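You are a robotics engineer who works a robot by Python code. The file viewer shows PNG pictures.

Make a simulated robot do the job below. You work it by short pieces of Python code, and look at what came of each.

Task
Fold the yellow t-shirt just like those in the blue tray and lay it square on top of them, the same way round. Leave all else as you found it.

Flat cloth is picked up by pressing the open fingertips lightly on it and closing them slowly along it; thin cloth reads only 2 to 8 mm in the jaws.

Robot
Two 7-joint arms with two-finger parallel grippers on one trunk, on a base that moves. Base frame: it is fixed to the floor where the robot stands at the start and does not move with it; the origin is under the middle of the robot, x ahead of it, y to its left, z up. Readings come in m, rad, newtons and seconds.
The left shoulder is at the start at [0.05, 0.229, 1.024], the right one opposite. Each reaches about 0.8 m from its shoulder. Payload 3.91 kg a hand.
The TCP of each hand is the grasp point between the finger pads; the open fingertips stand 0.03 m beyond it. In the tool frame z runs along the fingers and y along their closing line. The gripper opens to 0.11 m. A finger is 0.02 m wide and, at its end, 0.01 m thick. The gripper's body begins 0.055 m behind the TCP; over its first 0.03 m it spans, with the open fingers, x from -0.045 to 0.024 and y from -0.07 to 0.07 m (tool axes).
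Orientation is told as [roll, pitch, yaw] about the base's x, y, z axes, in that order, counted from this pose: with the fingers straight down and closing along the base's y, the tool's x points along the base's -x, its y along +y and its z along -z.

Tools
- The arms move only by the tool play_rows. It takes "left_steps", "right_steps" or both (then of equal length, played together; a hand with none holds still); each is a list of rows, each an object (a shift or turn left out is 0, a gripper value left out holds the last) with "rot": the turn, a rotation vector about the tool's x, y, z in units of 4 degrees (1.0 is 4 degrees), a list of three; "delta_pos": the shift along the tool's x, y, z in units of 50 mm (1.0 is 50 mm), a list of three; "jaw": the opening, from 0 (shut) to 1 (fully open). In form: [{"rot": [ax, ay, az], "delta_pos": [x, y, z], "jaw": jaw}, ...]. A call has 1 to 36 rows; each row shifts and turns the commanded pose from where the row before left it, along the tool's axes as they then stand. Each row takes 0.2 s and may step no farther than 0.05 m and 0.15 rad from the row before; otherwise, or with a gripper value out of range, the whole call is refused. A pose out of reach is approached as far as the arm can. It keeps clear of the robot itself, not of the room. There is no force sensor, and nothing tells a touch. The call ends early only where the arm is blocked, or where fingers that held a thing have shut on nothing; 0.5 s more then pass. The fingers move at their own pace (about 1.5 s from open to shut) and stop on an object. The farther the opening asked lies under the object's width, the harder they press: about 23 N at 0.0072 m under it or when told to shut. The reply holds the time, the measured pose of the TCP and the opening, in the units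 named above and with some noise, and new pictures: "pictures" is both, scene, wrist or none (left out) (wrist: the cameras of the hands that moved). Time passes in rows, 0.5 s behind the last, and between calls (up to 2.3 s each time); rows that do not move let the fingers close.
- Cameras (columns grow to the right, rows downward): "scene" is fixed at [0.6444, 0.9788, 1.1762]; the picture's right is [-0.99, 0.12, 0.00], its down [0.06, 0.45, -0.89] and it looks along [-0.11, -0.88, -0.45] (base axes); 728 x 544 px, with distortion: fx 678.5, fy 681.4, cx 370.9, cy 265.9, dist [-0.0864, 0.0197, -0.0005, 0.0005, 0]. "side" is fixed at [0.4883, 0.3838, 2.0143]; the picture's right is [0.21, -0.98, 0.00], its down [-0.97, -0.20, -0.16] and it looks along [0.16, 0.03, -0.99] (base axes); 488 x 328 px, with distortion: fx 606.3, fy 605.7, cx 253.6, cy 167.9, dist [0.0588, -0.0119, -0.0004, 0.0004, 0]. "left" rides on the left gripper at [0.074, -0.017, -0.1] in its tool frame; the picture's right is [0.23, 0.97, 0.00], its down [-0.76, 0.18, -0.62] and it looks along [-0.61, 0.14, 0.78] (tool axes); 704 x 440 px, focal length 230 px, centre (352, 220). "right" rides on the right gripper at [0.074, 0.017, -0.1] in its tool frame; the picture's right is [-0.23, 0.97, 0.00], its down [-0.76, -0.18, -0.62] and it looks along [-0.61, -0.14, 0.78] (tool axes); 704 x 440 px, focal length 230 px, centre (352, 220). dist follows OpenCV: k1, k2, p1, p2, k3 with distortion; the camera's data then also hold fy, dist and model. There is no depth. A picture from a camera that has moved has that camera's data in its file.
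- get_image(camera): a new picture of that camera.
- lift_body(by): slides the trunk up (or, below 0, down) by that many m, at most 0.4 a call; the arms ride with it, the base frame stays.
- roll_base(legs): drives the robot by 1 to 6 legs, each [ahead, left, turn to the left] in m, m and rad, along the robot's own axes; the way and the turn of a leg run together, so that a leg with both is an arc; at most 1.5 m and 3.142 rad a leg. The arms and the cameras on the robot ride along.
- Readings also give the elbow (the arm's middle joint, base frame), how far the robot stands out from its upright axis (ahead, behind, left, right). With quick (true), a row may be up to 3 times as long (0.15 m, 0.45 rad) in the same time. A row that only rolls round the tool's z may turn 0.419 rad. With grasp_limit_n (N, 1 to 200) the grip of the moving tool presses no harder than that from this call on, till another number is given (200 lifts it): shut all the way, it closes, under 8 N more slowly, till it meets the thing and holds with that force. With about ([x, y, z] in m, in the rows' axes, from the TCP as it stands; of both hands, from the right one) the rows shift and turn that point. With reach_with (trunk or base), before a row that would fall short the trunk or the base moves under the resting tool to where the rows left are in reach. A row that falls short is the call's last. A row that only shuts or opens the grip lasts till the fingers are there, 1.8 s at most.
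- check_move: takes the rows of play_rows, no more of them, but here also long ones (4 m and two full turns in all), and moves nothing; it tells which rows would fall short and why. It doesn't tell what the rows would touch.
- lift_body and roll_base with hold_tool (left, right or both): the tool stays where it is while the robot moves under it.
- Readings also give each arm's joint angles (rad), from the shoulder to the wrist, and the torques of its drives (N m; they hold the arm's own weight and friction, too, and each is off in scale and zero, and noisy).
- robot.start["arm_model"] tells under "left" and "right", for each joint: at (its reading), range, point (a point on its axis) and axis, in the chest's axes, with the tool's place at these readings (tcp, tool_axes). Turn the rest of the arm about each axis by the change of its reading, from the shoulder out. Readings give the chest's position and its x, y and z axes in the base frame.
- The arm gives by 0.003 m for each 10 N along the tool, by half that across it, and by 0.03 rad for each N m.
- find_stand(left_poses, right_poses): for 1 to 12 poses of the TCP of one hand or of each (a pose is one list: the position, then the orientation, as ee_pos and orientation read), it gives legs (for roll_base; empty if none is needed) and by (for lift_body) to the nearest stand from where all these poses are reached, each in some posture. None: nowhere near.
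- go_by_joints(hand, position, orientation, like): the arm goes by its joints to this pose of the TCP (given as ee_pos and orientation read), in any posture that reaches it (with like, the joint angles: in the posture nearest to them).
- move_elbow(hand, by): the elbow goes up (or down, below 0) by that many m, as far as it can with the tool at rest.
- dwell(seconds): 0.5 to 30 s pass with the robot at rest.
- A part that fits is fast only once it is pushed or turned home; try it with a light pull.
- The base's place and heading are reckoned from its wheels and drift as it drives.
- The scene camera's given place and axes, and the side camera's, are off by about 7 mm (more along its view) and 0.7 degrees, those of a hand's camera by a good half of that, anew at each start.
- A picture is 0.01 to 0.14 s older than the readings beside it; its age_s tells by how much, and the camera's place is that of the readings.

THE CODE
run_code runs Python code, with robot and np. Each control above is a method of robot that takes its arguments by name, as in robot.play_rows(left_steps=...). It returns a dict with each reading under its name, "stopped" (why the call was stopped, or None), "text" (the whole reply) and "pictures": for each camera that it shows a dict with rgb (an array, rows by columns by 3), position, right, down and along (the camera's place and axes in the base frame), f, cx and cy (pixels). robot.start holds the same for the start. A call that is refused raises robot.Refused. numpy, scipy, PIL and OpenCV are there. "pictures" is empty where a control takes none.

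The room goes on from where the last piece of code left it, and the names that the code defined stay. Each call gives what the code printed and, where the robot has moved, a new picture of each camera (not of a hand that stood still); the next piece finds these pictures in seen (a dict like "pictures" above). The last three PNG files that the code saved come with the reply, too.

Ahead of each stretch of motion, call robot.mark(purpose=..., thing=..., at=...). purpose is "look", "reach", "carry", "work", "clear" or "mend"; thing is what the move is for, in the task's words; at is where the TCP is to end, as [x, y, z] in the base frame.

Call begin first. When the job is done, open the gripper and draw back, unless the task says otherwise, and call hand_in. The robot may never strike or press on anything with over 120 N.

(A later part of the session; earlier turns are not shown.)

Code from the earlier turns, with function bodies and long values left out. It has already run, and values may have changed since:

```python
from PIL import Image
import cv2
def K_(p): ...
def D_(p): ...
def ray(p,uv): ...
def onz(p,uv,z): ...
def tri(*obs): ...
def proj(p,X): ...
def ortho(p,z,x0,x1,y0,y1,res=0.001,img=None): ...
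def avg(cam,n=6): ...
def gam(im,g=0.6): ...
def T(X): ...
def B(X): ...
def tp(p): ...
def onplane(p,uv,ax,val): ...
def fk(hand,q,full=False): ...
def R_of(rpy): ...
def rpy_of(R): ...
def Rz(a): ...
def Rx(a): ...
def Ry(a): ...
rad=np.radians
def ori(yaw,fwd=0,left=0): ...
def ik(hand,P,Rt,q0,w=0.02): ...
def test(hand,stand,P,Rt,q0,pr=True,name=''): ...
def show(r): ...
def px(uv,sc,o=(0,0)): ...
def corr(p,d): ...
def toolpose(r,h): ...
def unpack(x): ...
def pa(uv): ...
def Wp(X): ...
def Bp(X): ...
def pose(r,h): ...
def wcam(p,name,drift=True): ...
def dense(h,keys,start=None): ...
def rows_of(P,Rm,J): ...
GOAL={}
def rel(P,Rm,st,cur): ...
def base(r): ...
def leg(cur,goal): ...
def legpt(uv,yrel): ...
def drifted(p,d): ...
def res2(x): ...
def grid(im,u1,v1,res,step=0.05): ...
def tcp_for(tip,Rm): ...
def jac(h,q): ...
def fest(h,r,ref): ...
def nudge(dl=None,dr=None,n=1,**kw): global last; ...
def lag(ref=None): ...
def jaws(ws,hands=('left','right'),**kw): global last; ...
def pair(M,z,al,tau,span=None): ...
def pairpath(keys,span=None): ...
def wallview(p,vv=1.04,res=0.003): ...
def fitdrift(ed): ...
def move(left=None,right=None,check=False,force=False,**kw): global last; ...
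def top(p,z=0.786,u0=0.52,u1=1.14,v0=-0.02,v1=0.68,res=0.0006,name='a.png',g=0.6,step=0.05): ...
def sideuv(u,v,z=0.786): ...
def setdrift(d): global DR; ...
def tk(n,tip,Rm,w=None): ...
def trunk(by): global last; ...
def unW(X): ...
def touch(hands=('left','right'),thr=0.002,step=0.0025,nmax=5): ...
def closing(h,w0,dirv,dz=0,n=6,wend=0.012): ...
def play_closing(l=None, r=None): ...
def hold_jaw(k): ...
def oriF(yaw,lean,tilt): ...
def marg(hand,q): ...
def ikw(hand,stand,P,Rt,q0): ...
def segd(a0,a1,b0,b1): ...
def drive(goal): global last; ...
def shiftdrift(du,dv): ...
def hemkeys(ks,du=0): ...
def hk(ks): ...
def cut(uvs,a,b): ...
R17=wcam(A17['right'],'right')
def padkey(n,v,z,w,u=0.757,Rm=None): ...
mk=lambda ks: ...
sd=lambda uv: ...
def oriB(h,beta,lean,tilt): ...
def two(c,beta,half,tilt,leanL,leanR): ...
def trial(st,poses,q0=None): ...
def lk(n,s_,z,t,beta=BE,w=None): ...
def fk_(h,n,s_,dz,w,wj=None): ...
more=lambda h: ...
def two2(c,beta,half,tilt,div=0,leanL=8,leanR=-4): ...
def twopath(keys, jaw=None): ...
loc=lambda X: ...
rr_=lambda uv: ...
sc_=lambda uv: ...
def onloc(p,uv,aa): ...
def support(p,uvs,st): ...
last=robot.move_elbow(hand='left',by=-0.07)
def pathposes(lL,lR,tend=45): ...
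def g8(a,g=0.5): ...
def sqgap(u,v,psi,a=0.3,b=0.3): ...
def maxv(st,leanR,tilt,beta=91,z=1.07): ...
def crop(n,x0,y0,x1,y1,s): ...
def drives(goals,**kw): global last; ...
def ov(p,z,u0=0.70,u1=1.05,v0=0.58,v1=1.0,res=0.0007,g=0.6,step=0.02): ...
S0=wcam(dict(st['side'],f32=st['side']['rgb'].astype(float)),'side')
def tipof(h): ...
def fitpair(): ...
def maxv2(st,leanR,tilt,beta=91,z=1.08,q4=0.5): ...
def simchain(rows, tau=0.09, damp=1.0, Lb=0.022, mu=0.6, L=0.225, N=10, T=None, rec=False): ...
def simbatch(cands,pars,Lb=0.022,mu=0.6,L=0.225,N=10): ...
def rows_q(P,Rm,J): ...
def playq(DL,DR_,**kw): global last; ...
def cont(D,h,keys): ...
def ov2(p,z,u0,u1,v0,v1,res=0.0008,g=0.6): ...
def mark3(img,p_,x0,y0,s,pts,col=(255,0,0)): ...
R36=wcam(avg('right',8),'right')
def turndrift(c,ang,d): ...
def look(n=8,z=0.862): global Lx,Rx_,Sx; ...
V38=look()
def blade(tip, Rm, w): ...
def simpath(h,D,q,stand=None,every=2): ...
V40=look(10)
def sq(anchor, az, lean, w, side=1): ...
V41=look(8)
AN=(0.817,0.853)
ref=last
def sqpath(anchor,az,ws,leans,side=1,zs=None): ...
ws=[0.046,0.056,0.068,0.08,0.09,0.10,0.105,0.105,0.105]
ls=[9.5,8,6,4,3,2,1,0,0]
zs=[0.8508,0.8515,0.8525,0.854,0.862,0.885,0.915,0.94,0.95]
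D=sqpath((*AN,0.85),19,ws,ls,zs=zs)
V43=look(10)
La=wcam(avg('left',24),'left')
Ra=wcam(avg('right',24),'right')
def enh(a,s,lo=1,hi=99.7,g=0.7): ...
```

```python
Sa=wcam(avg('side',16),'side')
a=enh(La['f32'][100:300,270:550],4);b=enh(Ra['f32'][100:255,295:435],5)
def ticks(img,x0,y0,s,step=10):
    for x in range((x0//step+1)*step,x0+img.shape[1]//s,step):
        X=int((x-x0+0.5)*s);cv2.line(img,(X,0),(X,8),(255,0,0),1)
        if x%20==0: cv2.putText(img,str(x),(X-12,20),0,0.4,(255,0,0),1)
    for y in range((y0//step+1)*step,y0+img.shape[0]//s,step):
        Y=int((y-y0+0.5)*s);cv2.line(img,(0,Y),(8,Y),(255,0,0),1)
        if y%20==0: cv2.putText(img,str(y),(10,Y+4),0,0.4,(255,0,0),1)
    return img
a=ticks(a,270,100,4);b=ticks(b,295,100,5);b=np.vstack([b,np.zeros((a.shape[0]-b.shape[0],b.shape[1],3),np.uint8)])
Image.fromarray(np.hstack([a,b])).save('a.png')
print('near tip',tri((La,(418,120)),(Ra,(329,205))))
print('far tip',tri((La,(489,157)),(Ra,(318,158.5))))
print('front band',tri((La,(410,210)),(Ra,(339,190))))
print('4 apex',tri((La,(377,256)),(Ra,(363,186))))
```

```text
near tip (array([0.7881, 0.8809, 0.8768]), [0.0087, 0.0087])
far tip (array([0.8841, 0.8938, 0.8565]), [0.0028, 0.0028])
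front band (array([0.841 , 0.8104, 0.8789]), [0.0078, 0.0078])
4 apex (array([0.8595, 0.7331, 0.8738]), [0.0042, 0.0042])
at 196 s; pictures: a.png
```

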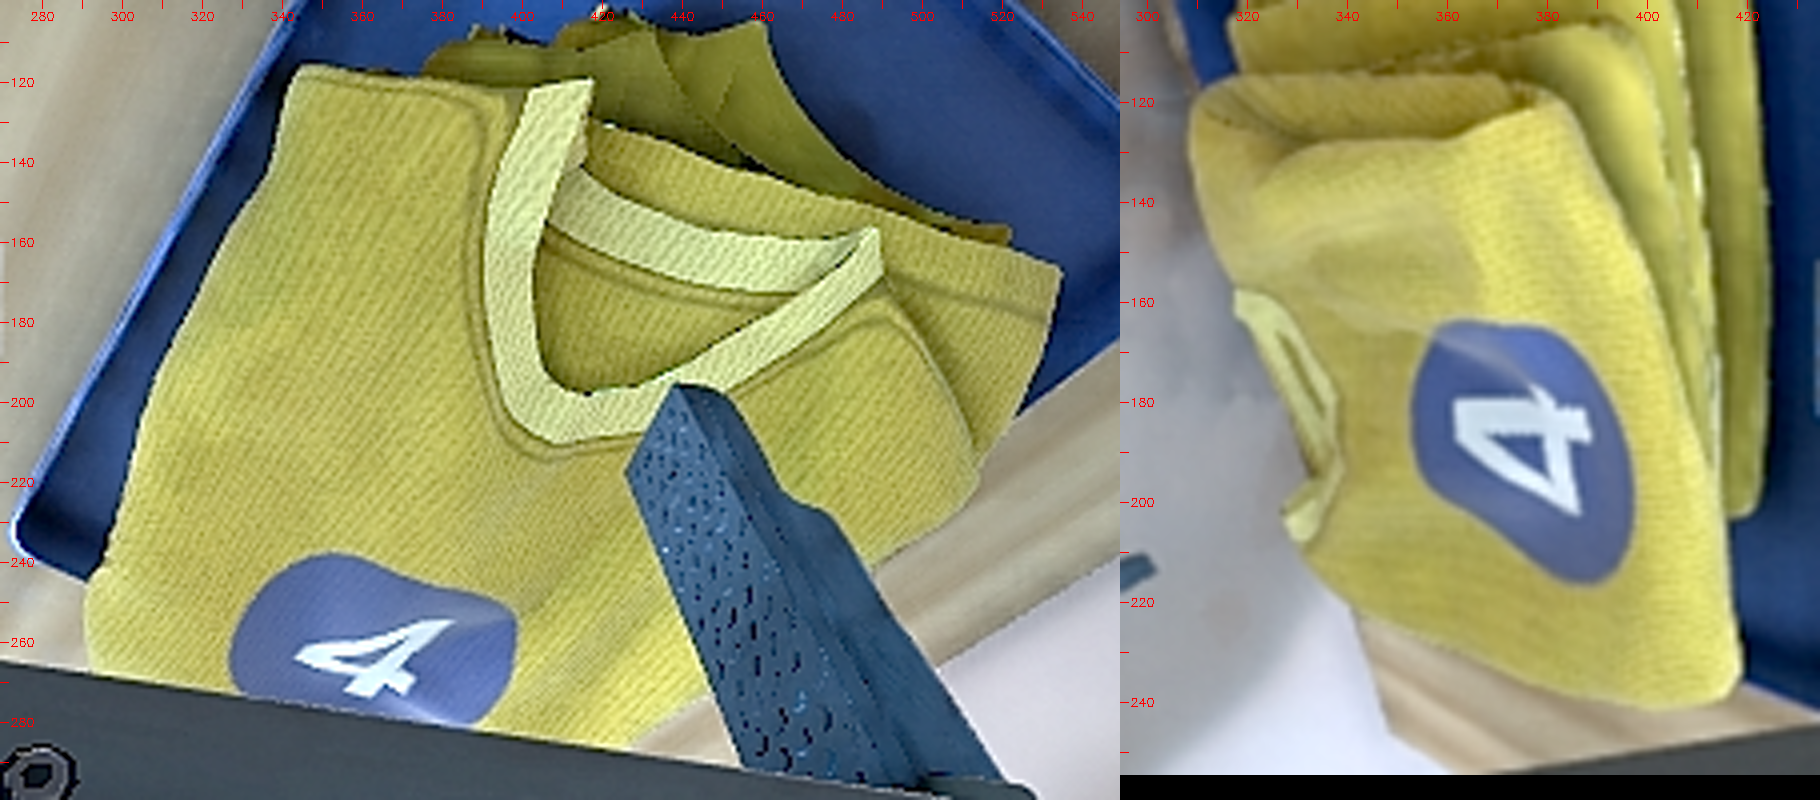

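```python
k=[tk(9,(0.97,0.795,0.955),oriF(-8,12,0),0.09),tk(12,(1.03,0.787,0.89),oriF(0,16,0)),tk(15,(1.03,0.787,0.822),oriF(0,15,0)),tk(17,(1.018,0.787,0.8165),oriF(0,14,0)),tk(23,(0.982,0.787,0.8165),oriF(0,11,0))]
simpath('left',dense('left',k,GOAL['left']),np.array(last['left_joint angles']),every=4)
robot.mark(purpose='mend',thing='shirts in the blue tray',at=Bp(k[-1][1]).tolist())
ref=last
move(k);lag(ref)
V44=look(8,0.83)
```

```text
4 e 0.0000 m 0.35 [ 1.36  1.28 -1.18  1.45  1.5  -1.66 -0.59] elb [0.54 0.85 1.12] wr [0.84 0.82 1.17]
   8 e 0.0000 m 0.44 [ 1.45  1.03 -1.24  1.16  1.41 -1.57 -0.16] elb [0.61 0.81 1.12] wr [0.91 0.8  1.17]
   12 e 0.0000 m 0.69 [ 1.39  0.77 -1.27  0.75  1.36 -1.32 -0.04] elb [0.67 0.76 1.1 ] wr [0.97 0.79 1.1 ]
   16 e 0.0000 m 0.61 [ 1.28  0.71 -1.26  0.65  1.37 -1.21 -0.09] elb [0.68 0.74 1.07] wr [0.97 0.79 1.03]
   20 e 0.0000 m 0.76 [ 1.24  0.81 -1.26  0.83  1.36 -1.25 -0.  ] elb [0.65 0.77 1.07] wr [0.95 0.79 1.03]
   23 e 0.0000 m 0.73 [ 1.23  0.87 -1.27  0.93  1.36 -1.28  0.04] elb [0.64 0.78 1.07] wr [0.94 0.79 1.03]
left at [0.9762 0.7871 0.8453] err [-0.      0.0001 -0.0006] rot [ 0.004 -0.003 -0.002] w 0.0914 q [ 1.22  0.87 -1.25  0.94  1.35 -1.28  0.05] elb [0.64 0.78 1.07]
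t 200.6 stopped None chest z 1.1346
left [0.9762 0.7871 0.8453] lag [-0.      0.0001 -0.0006] rot [ 0.004 -0.003 -0.002] w 0.0914 F [  0.9   0.9 -12.8] None
right [0.9479 0.5387 1.0192] lag [ 0.0001  0.0001 -0.0002] rot [ 0.  0. -0.] w 0.1002 F [ 1.3  1.1 -0.4] None
at 201 s; pictures: scene, left, side, b.png, a.png
```

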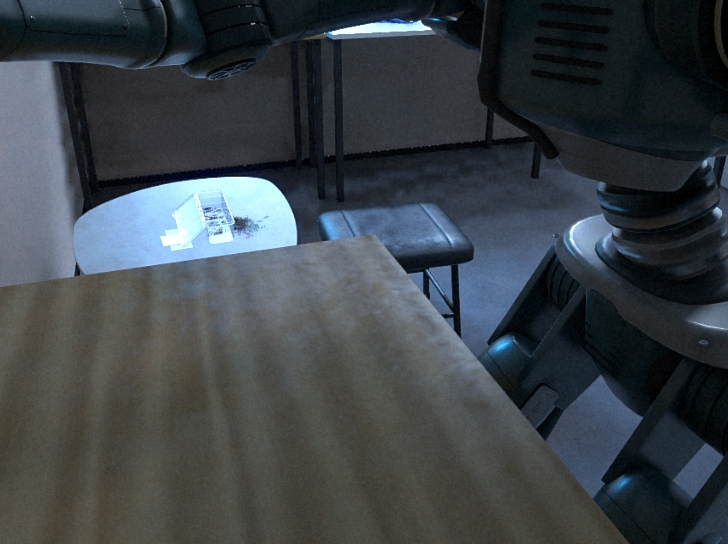

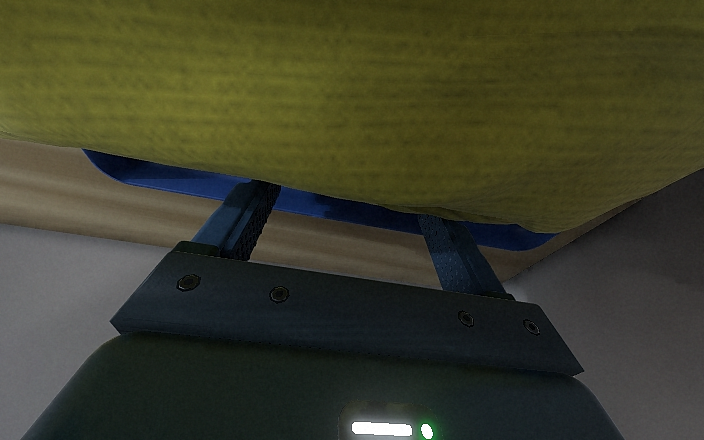

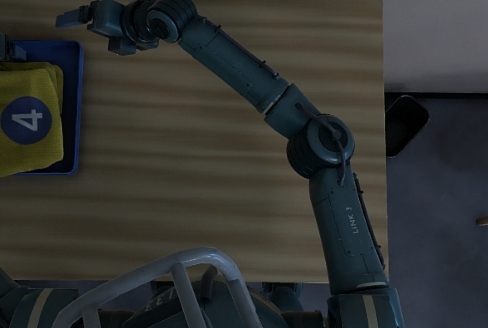

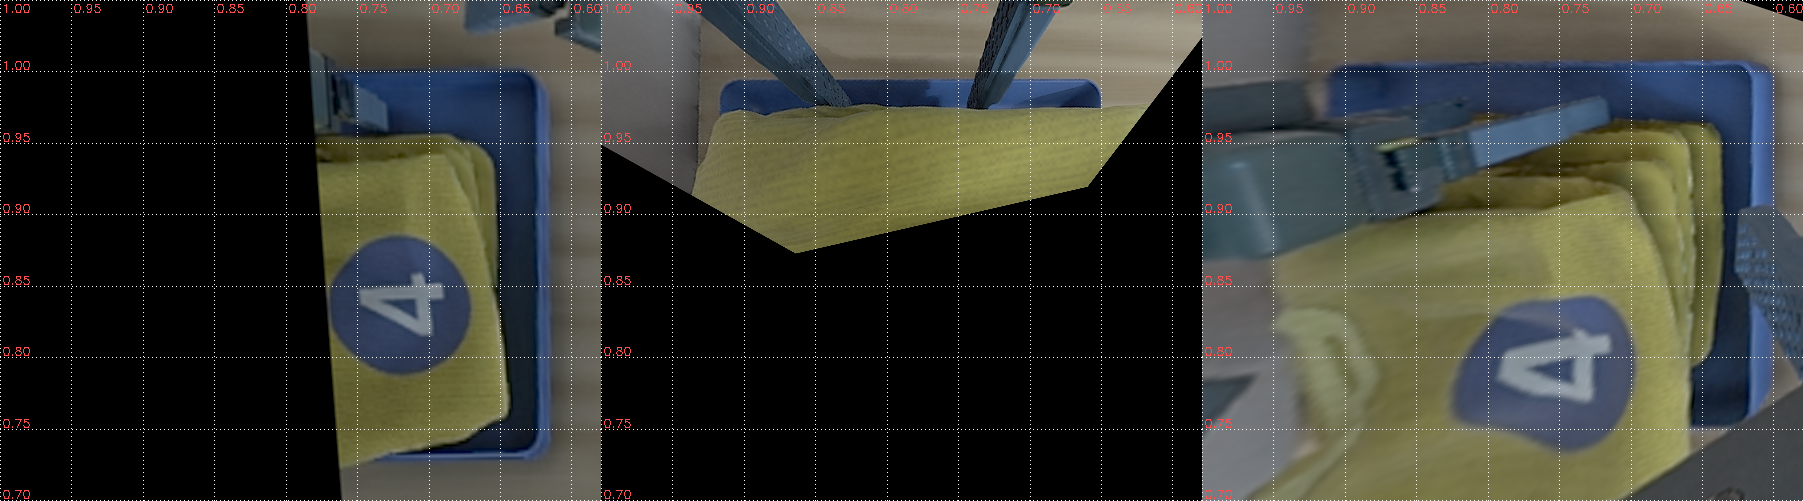

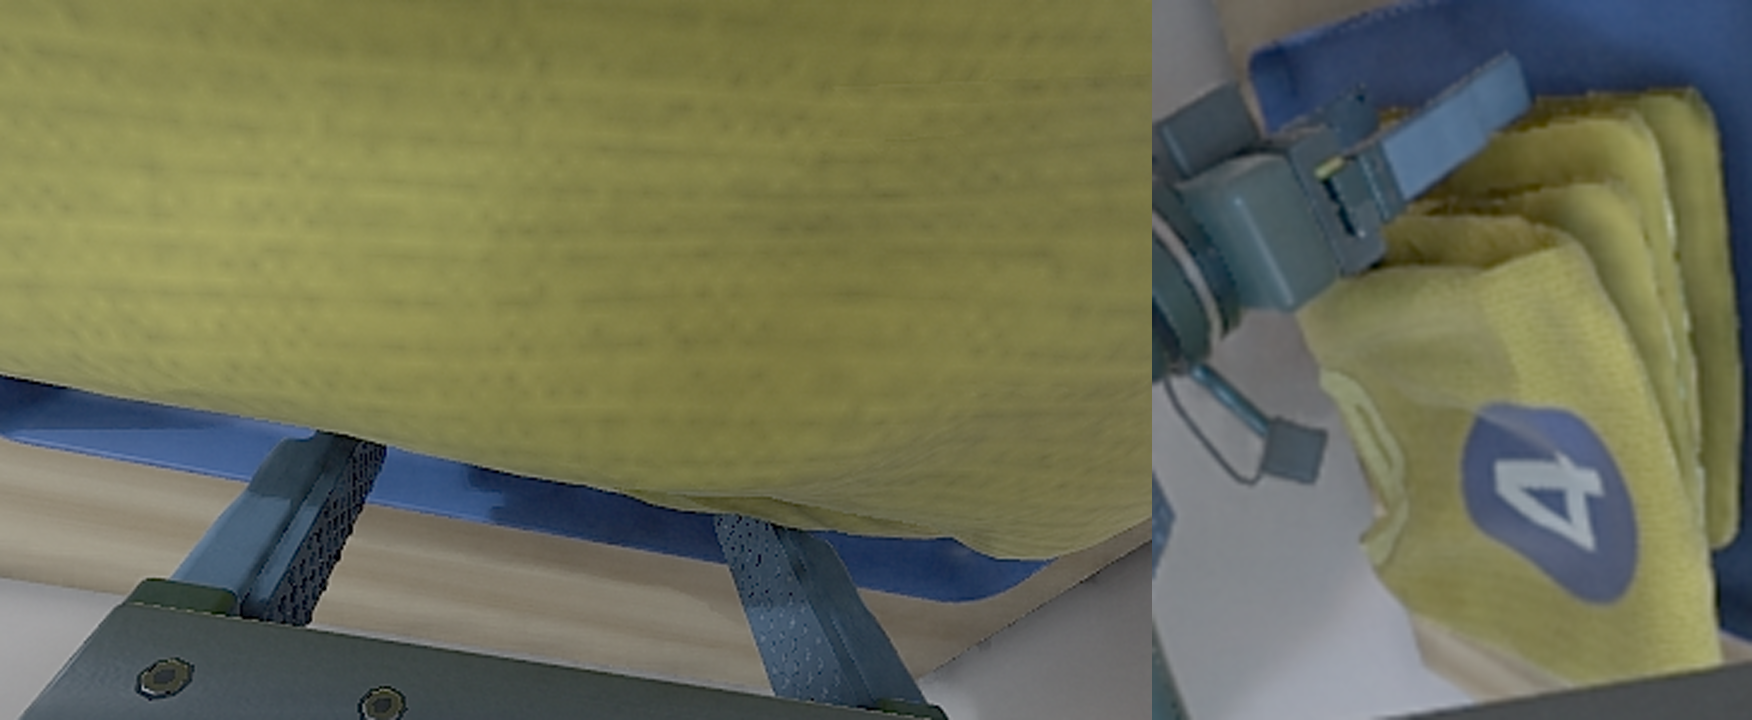

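```python
k=[tk(2,(0.997,0.787,0.826),oriF(0,12,0)),tk(5,(0.99,0.787,0.92),oriF(0,11,0)),tk(9,(0.86,0.79,0.98),oriF(0,4,0),0.10),tk(13,(0.735,0.79,0.975),oriF(0,0,0),0.09)]
robot.mark(purpose='reach',thing='near side of the yellow t-shirt',at=Bp(k[-1][1]).tolist())
move(k)
V45=look(10)
Image.fromarray(np.hstack([ov2(V45[2],0.86,0.68,1.03,0.6,0.95,0.0006),ov2(V45[0],0.86,0.68,1.03,0.6,0.95,0.0006),ov2(V45[1],0.86,0.68,1.03,0.6,0.95,0.0006)])).save('b.png')
print(V45[0]['position'])
```

```text
left at [0.7344 0.7892 1.0039] err [-0.0006 -0.0008 -0.0011] rot [ 0.     0.    -0.003] w 0.0898 q [ 1.35  1.59 -1.15  1.92  1.64 -1.75  0.34] elb [0.45 0.87 1.14]
t 203.8 stopped None chest z 1.1337
[0.6616 0.7705 1.0991]
at 204 s; pictures: scene, left, side, a.png, b.png
```

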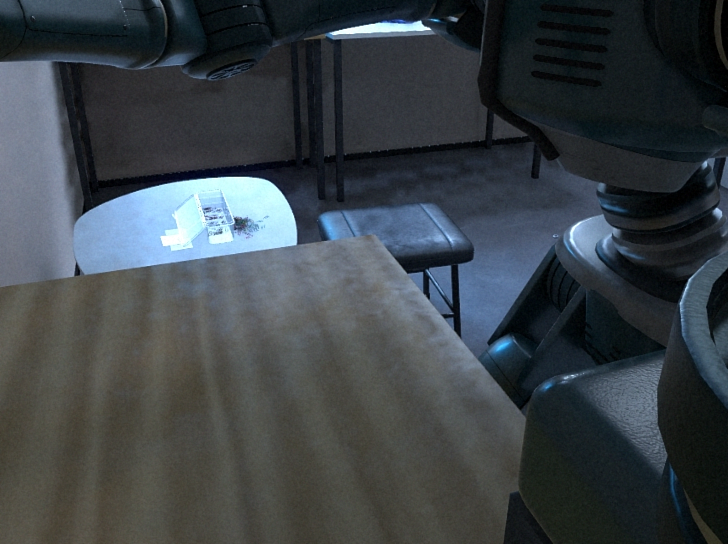

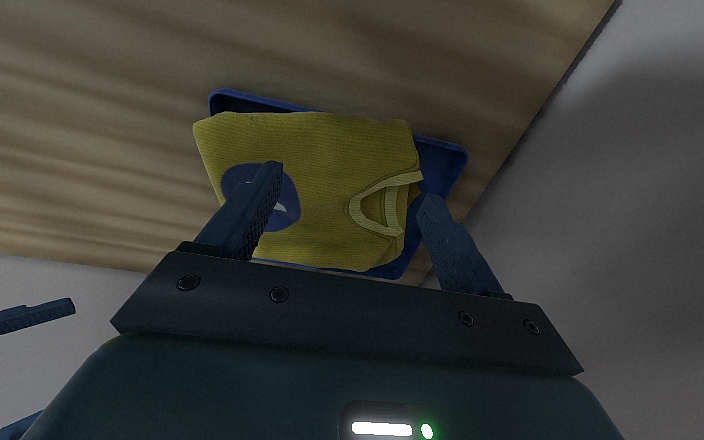

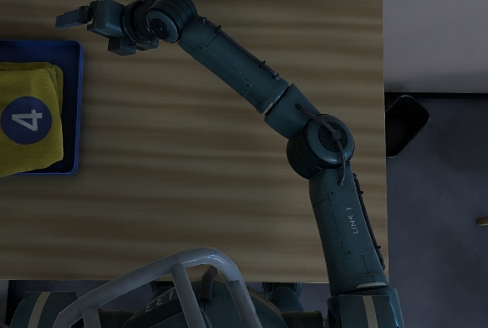

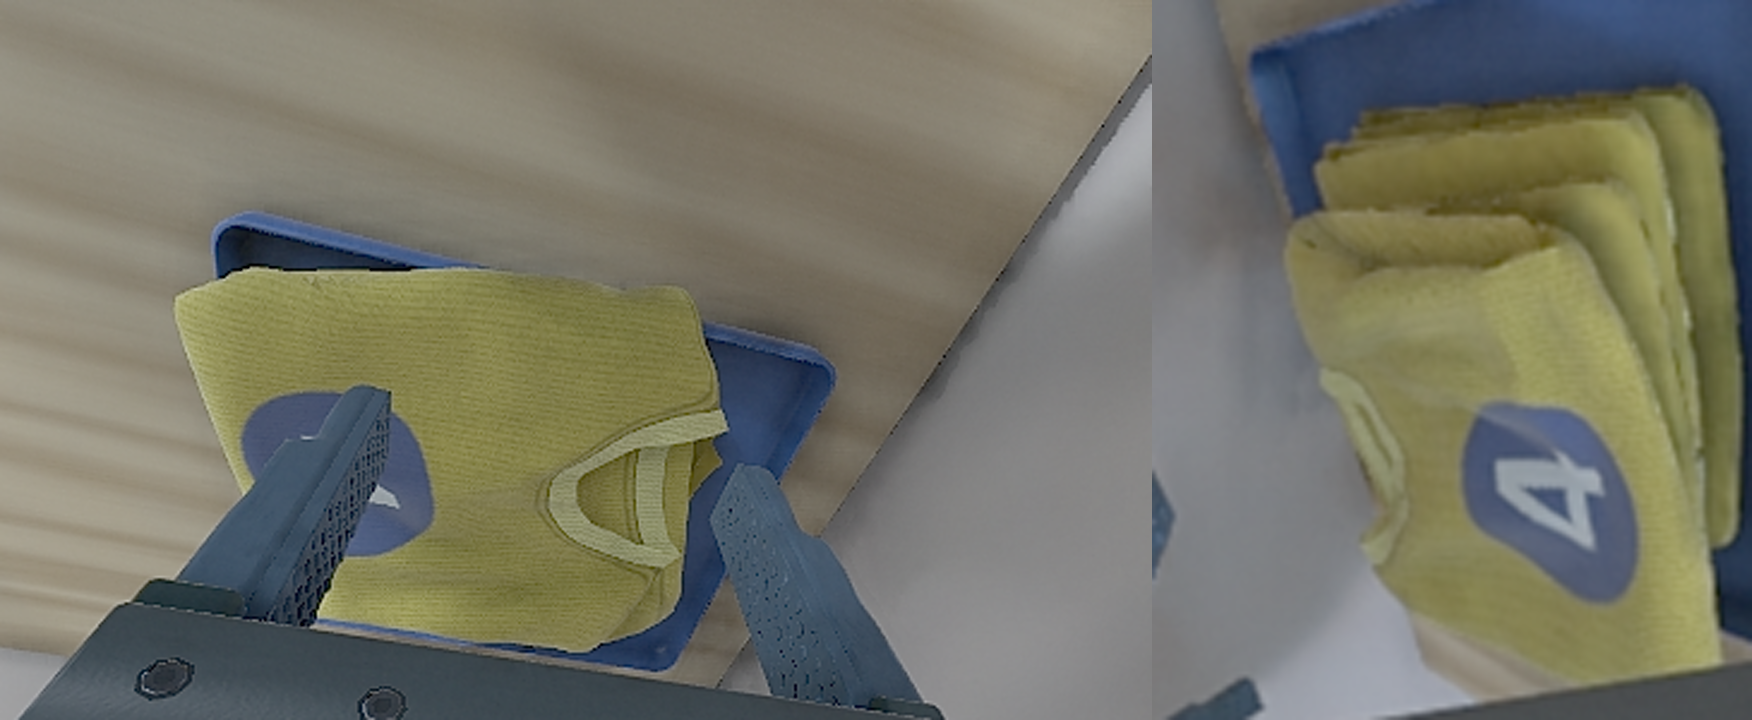

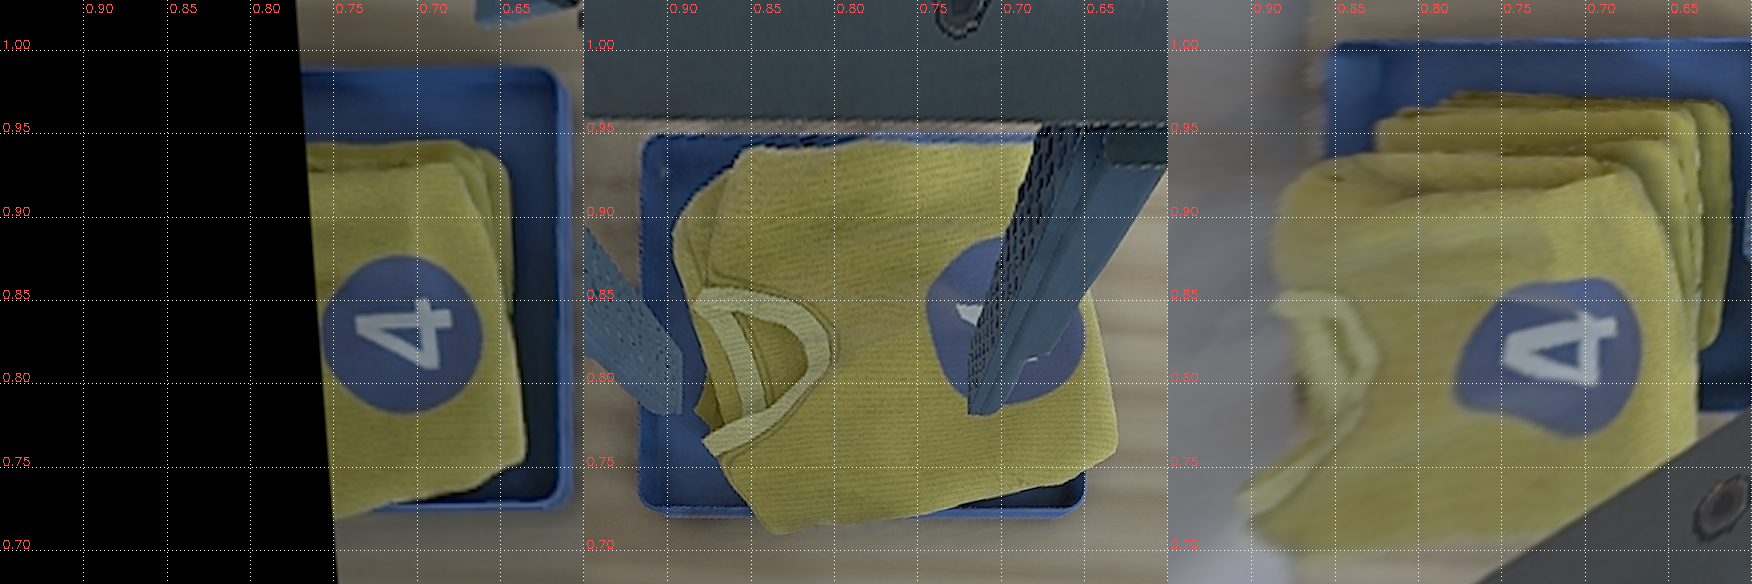

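```python
RP=Rz(rad(1))@oriF(0,-5,0)
k=[tk(3,(0.692,0.79,0.895),oriF(0,-7,0),0.075),tk(6,(0.692,0.79,0.838),Rz(rad(1))@oriF(0,-7,0)),tk(8,(0.704,0.79,0.8345),RP),tk(16,(0.762,0.79,0.8345),RP)]
simpath('left',dense('left',k,GOAL['left']),np.array(last['left_joint angles']),every=3)
robot.mark(purpose='work',thing='near side of the yellow t-shirt',at=Bp(k[-1][1]).tolist())
ref=last
move(k);lag(ref)
V46=look(8,0.84)
```

```text
3 e 0.0000 m 0.42 [ 1.19  1.67 -1.28  1.98  1.61 -1.59  0.32] elb [0.43 0.87 1.14] wr [0.72 0.79 1.11]
   6 e 0.0000 m 0.56 [ 1.08  1.63 -1.36  1.95  1.54 -1.42  0.34] elb [0.44 0.87 1.14] wr [0.72 0.79 1.06]
   9 e 0.0000 m 0.60 [ 1.06  1.6  -1.33  1.92  1.52 -1.39  0.35] elb [0.45 0.87 1.13] wr [0.73 0.79 1.05]
   12 e 0.0000 m 0.58 [ 1.06  1.53 -1.31  1.85  1.51 -1.42  0.34] elb [0.47 0.87 1.12] wr [0.75 0.79 1.05]
   15 e 0.0000 m 0.55 [ 1.07  1.46 -1.29  1.77  1.51 -1.46  0.33] elb [0.49 0.86 1.11] wr [0.77 0.79 1.05]
   16 e 0.0000 m 0.54 [ 1.08  1.43 -1.28  1.74  1.5  -1.47  0.32] elb [0.49 0.86 1.11] wr [0.78 0.79 1.05]
left at [0.7642 0.7899 0.8636] err [-0.0004 -0.0001 -0.0008] rot [ 0.004 -0.001 -0.002] w 0.0748 q [ 1.21  1.44 -1.43  1.75  1.51 -1.45  0.33] elb [0.5  0.86 1.12]
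t 207.3 stopped None chest z 1.1341
left [0.7642 0.7899 0.8636] lag [-0.0004 -0.0001 -0.0008] rot [ 0.004 -0.001 -0.002] w 0.0748 F [ 1.9  0.6 -4.2] None
right [0.9478 0.5386 1.0193] lag [-0.     -0.     -0.0001] rot [ 0.  0. -0.] w 0.1002 F [-0.3 -1.1  1.4] None
at 207 s; pictures: scene, left, side, b.png, a.png
```

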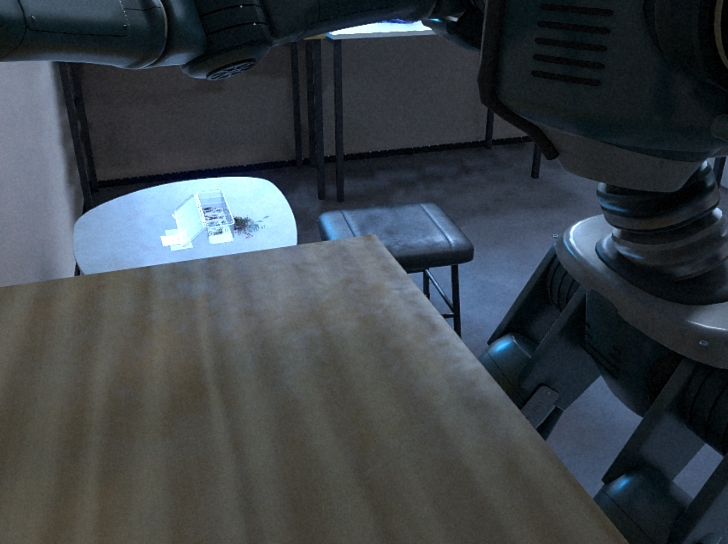

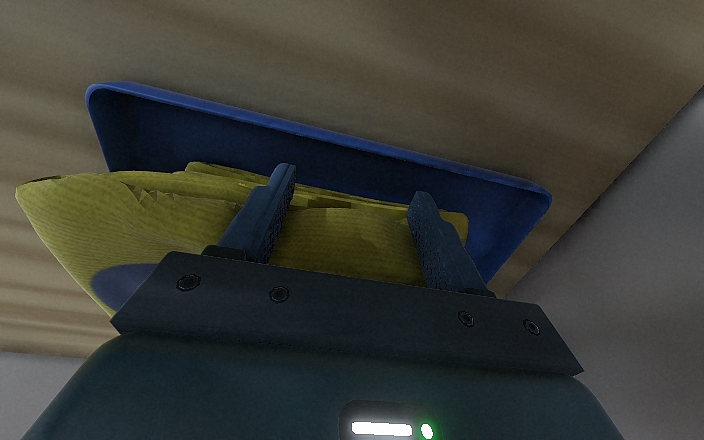

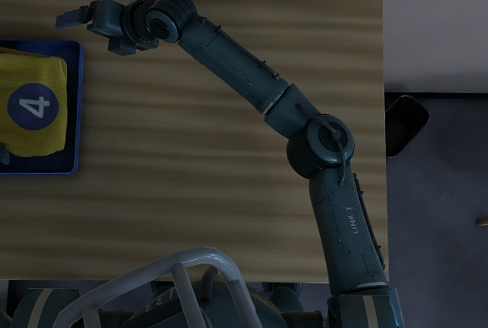

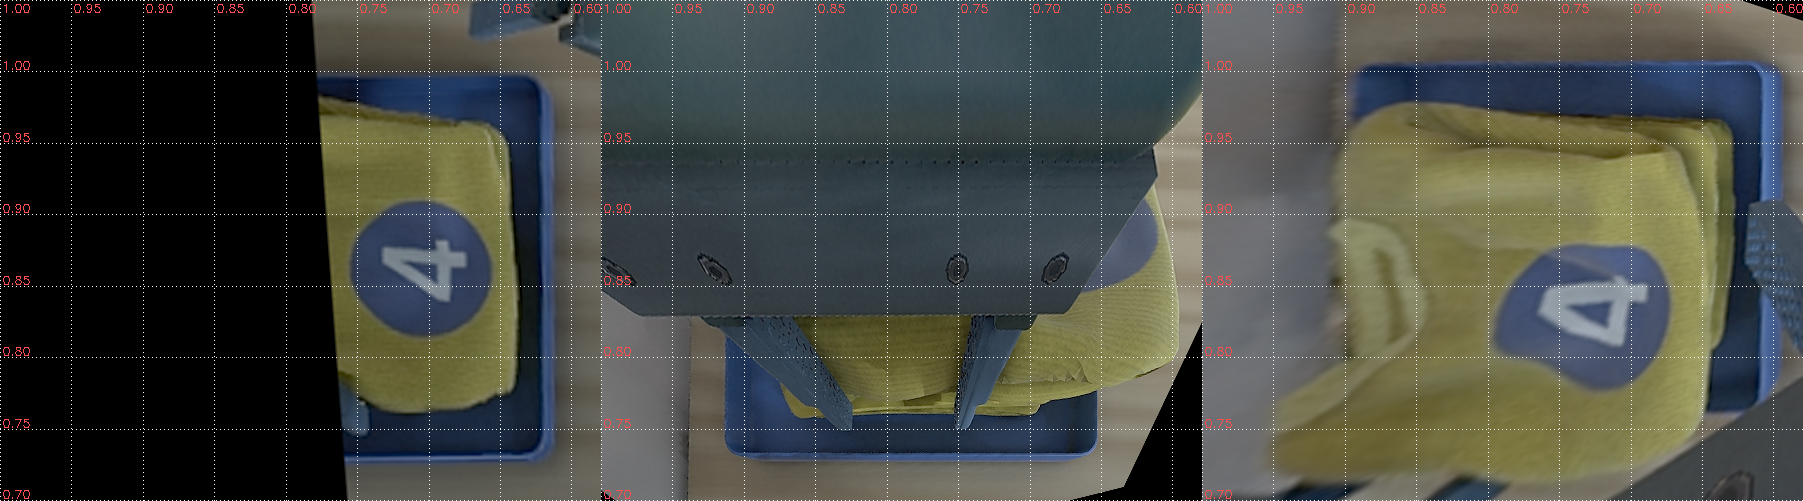

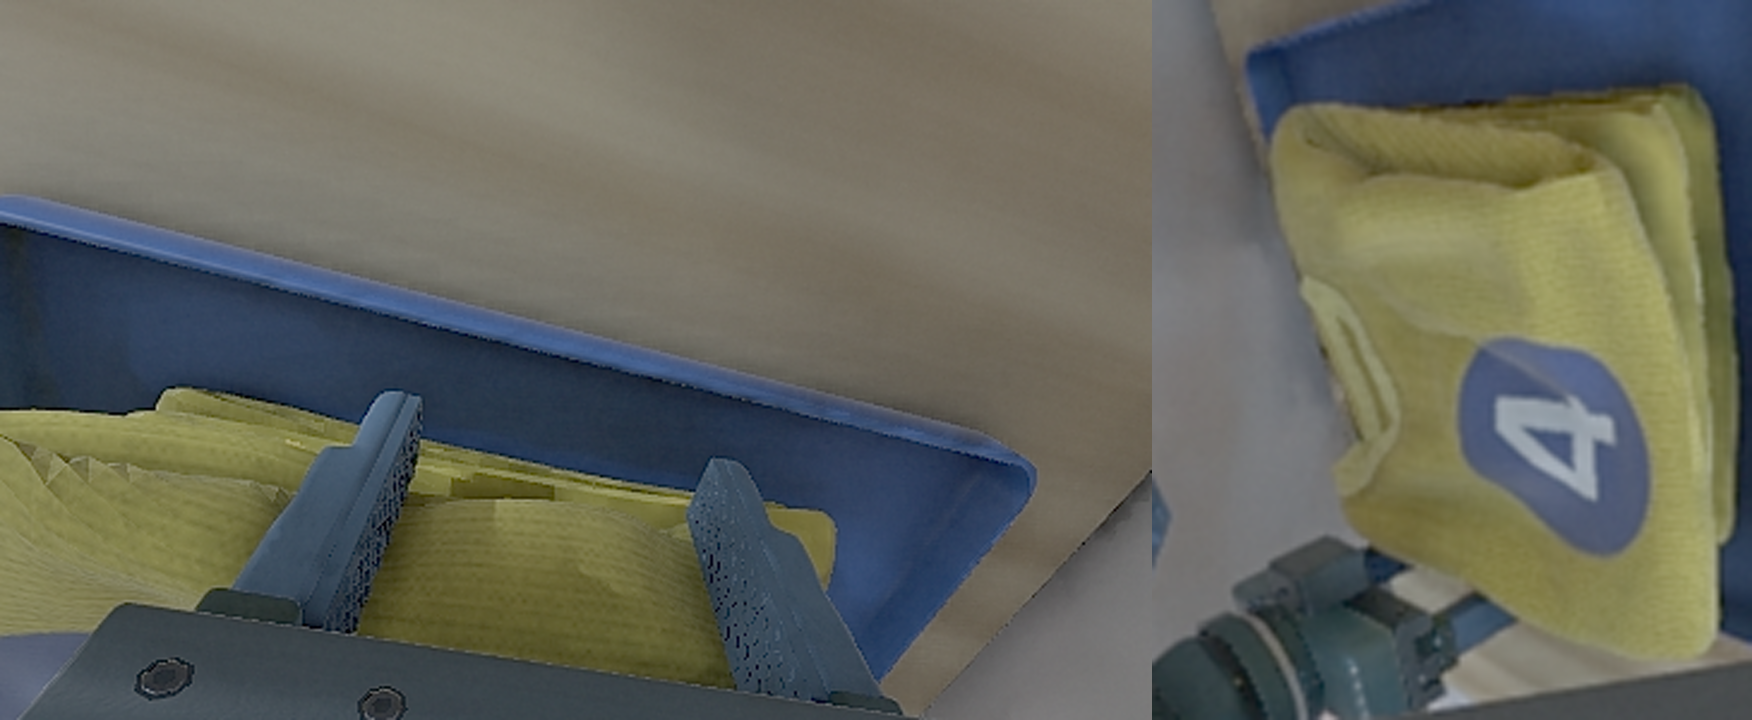

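```python
RF=oriF(90,0,0)
kl=[tk(2,(0.738,0.79,0.84),RP),tk(5,(0.732,0.785,0.925),oriF(5,-3,0)),tk(10,(0.80,0.68,0.965),oriF(46,0,0),0.095),tk(16,(0.866,0.615,0.955),RF,0.10)]
kr=[tk(8,(0.96,0.41,1.03),oriB('right',88,5,55),0.10),tk(16,(0.96,0.41,1.03),oriB('right',88,5,55),0.10)]
simpath('left',dense('left',kl,GOAL['left']),np.array(last['left_joint angles']),every=4)
robot.mark(purpose='reach',thing='fold of the yellow t-shirt',at=Bp(kl[-1][1]).tolist())
move(kl,kr)
V47=look(10)
Image.fromarray(np.hstack([ov2(V47[2],0.86,0.68,1.03,0.6,0.95,0.0006),ov2(V47[0],0.86,0.68,1.03,0.6,0.95,0.0006),ov2(V47[1],0.86,0.68,1.03,0.6,0.95,0.0006)])).save('b.png')
print(V47[0]['position'],V47[1]['position'])
```

```text
4 e 0.0000 m 0.43 [ 1.27  1.57 -1.32  1.9   1.58 -1.58  0.39] elb [0.46 0.87 1.13] wr [0.75 0.79 1.12]
   8 e 0.0000 m 0.26 [ 1.39  1.41 -1.23  1.94  1.62 -1.75  1.05] elb [0.51 0.86 1.13] wr [0.77 0.73 1.18]
   12 e 0.0000 m 0.26 [ 1.51  1.14 -1.34  1.84  1.6  -1.75  1.76] elb [0.59 0.83 1.13] wr [0.82 0.65 1.18]
   16 e 0.0000 m 0.32 [ 1.59  0.96 -1.47  1.69  1.6  -1.69  2.3 ] elb [0.63 0.8  1.14] wr [0.87 0.62 1.18]
left at [0.8657 0.6153 0.984 ] err [-0.0003  0.0003 -0.001 ] rot [-0.     0.005  0.001] w 0.1006 q [ 1.45  0.94 -1.28  1.69  1.52 -1.78  2.31] elb [0.63 0.8  1.12]
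right at [0.9567 0.3858 1.0473] err [0.0001 0.0002 0.0002] rot [-0.002  0.    -0.001] w 0.1002 q [ 1.32  0.29 -1.06  1.26  1.73 -1.08 -2.26] elb [0.73 0.03 1.07]
t 211.2 stopped None chest z 1.1339
[0.8872 0.5399 1.0788] [1.0154 0.2893 1.0954]
at 211 s; pictures: scene, right, left, side, a.png, b.png
```

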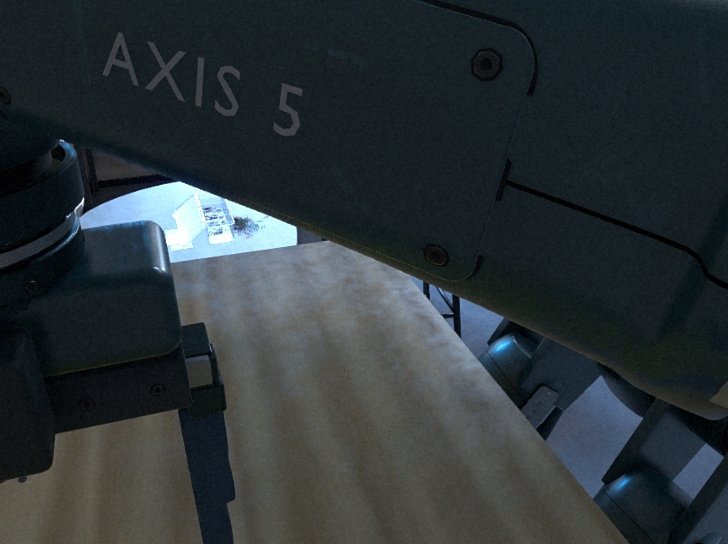

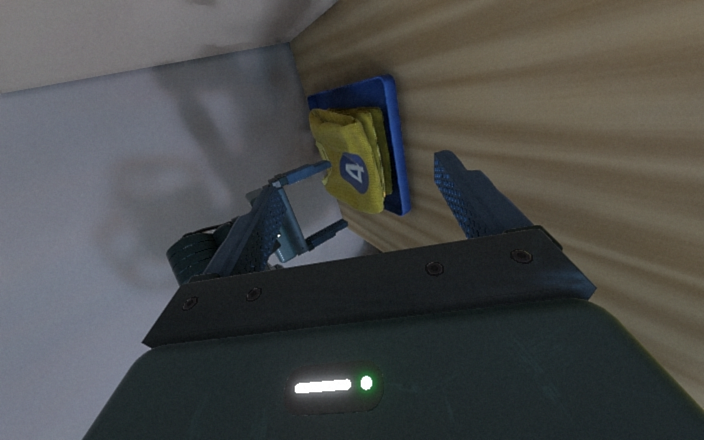

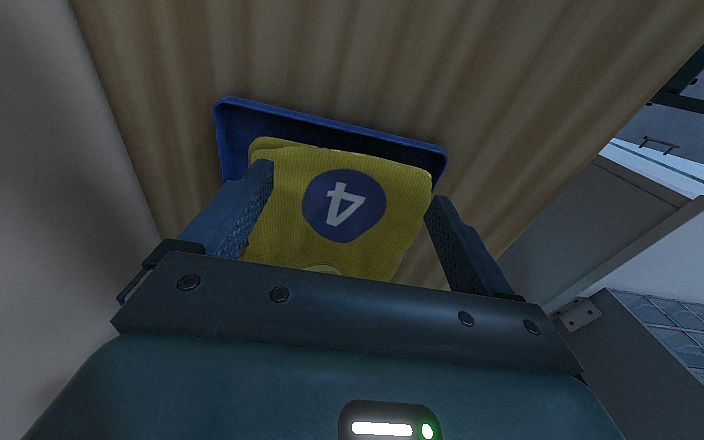

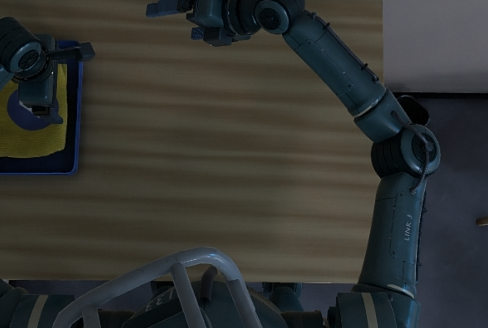

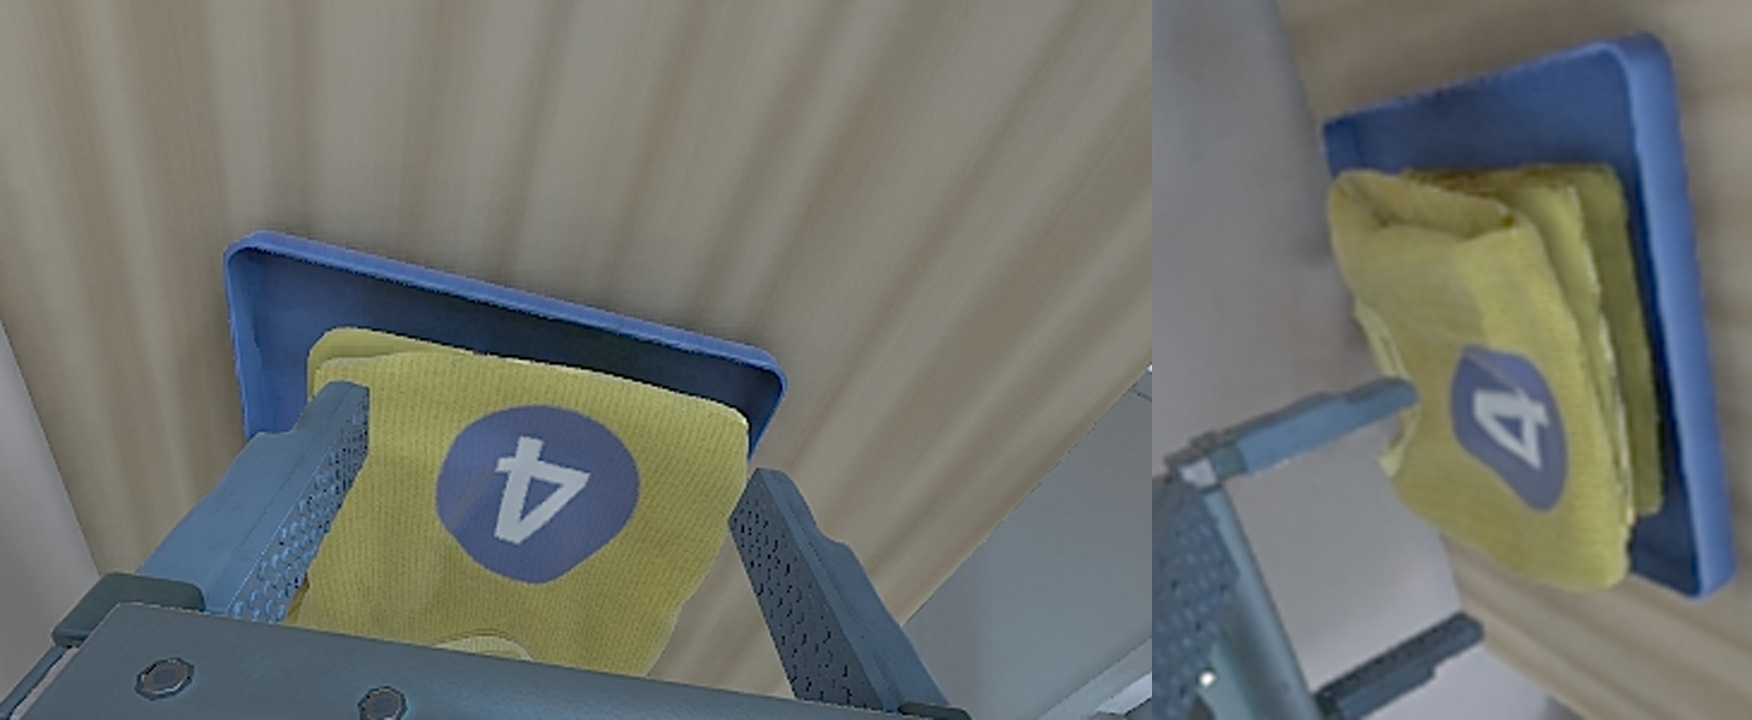

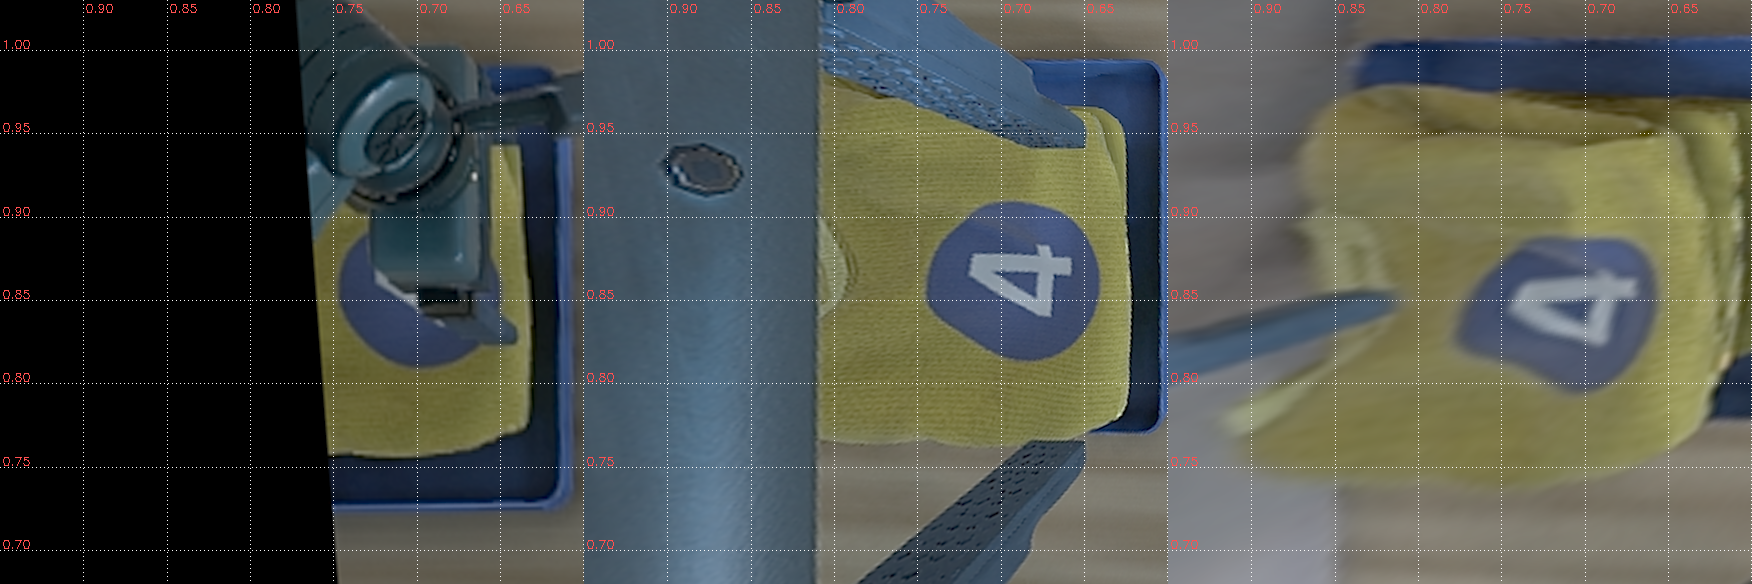

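```python
RF=oriF(90.5,0,0)
k=[tk(3,(0.868,0.603,0.875),RF,0.10),tk(5,(0.869,0.603,0.838),RF),tk(7,(0.869,0.612,0.8345),RF),tk(14,(0.869,0.653,0.8345),RF)]
robot.mark(purpose='work',thing='fold of the yellow t-shirt',at=Bp(k[-1][1]).tolist())
ref=last
move(k);lag(ref)
V48=look(8,0.84)
Image.fromarray(enh(V47[0]['f32'][40:440,470:704],3,g=0.7)).save('c.png')
```

```text
left at [0.8691 0.6534 0.8639] err [ 0.0001  0.0004 -0.0006] rot [-0.002  0.005 -0.002] w 0.0976 q [ 1.24  1.   -1.36  1.61  1.39 -1.51  2.18] elb [0.61 0.81 1.08]
t 214.7 stopped None chest z 1.134
left [0.8691 0.6534 0.8639] lag [ 0.0001  0.0004 -0.0006] rot [-0.002  0.005 -0.002] w 0.0976 F [ 2.8 -1.3 -0.5] None
right [0.9569 0.3858 1.0471] lag [ 0.0003  0.0002 -0.    ] rot [-0.002  0.    -0.001] w 0.1002 F [ 0.3  1.  -0.8] None
at 215 s; pictures: scene, left, side, b.png, a.png, c.png
```

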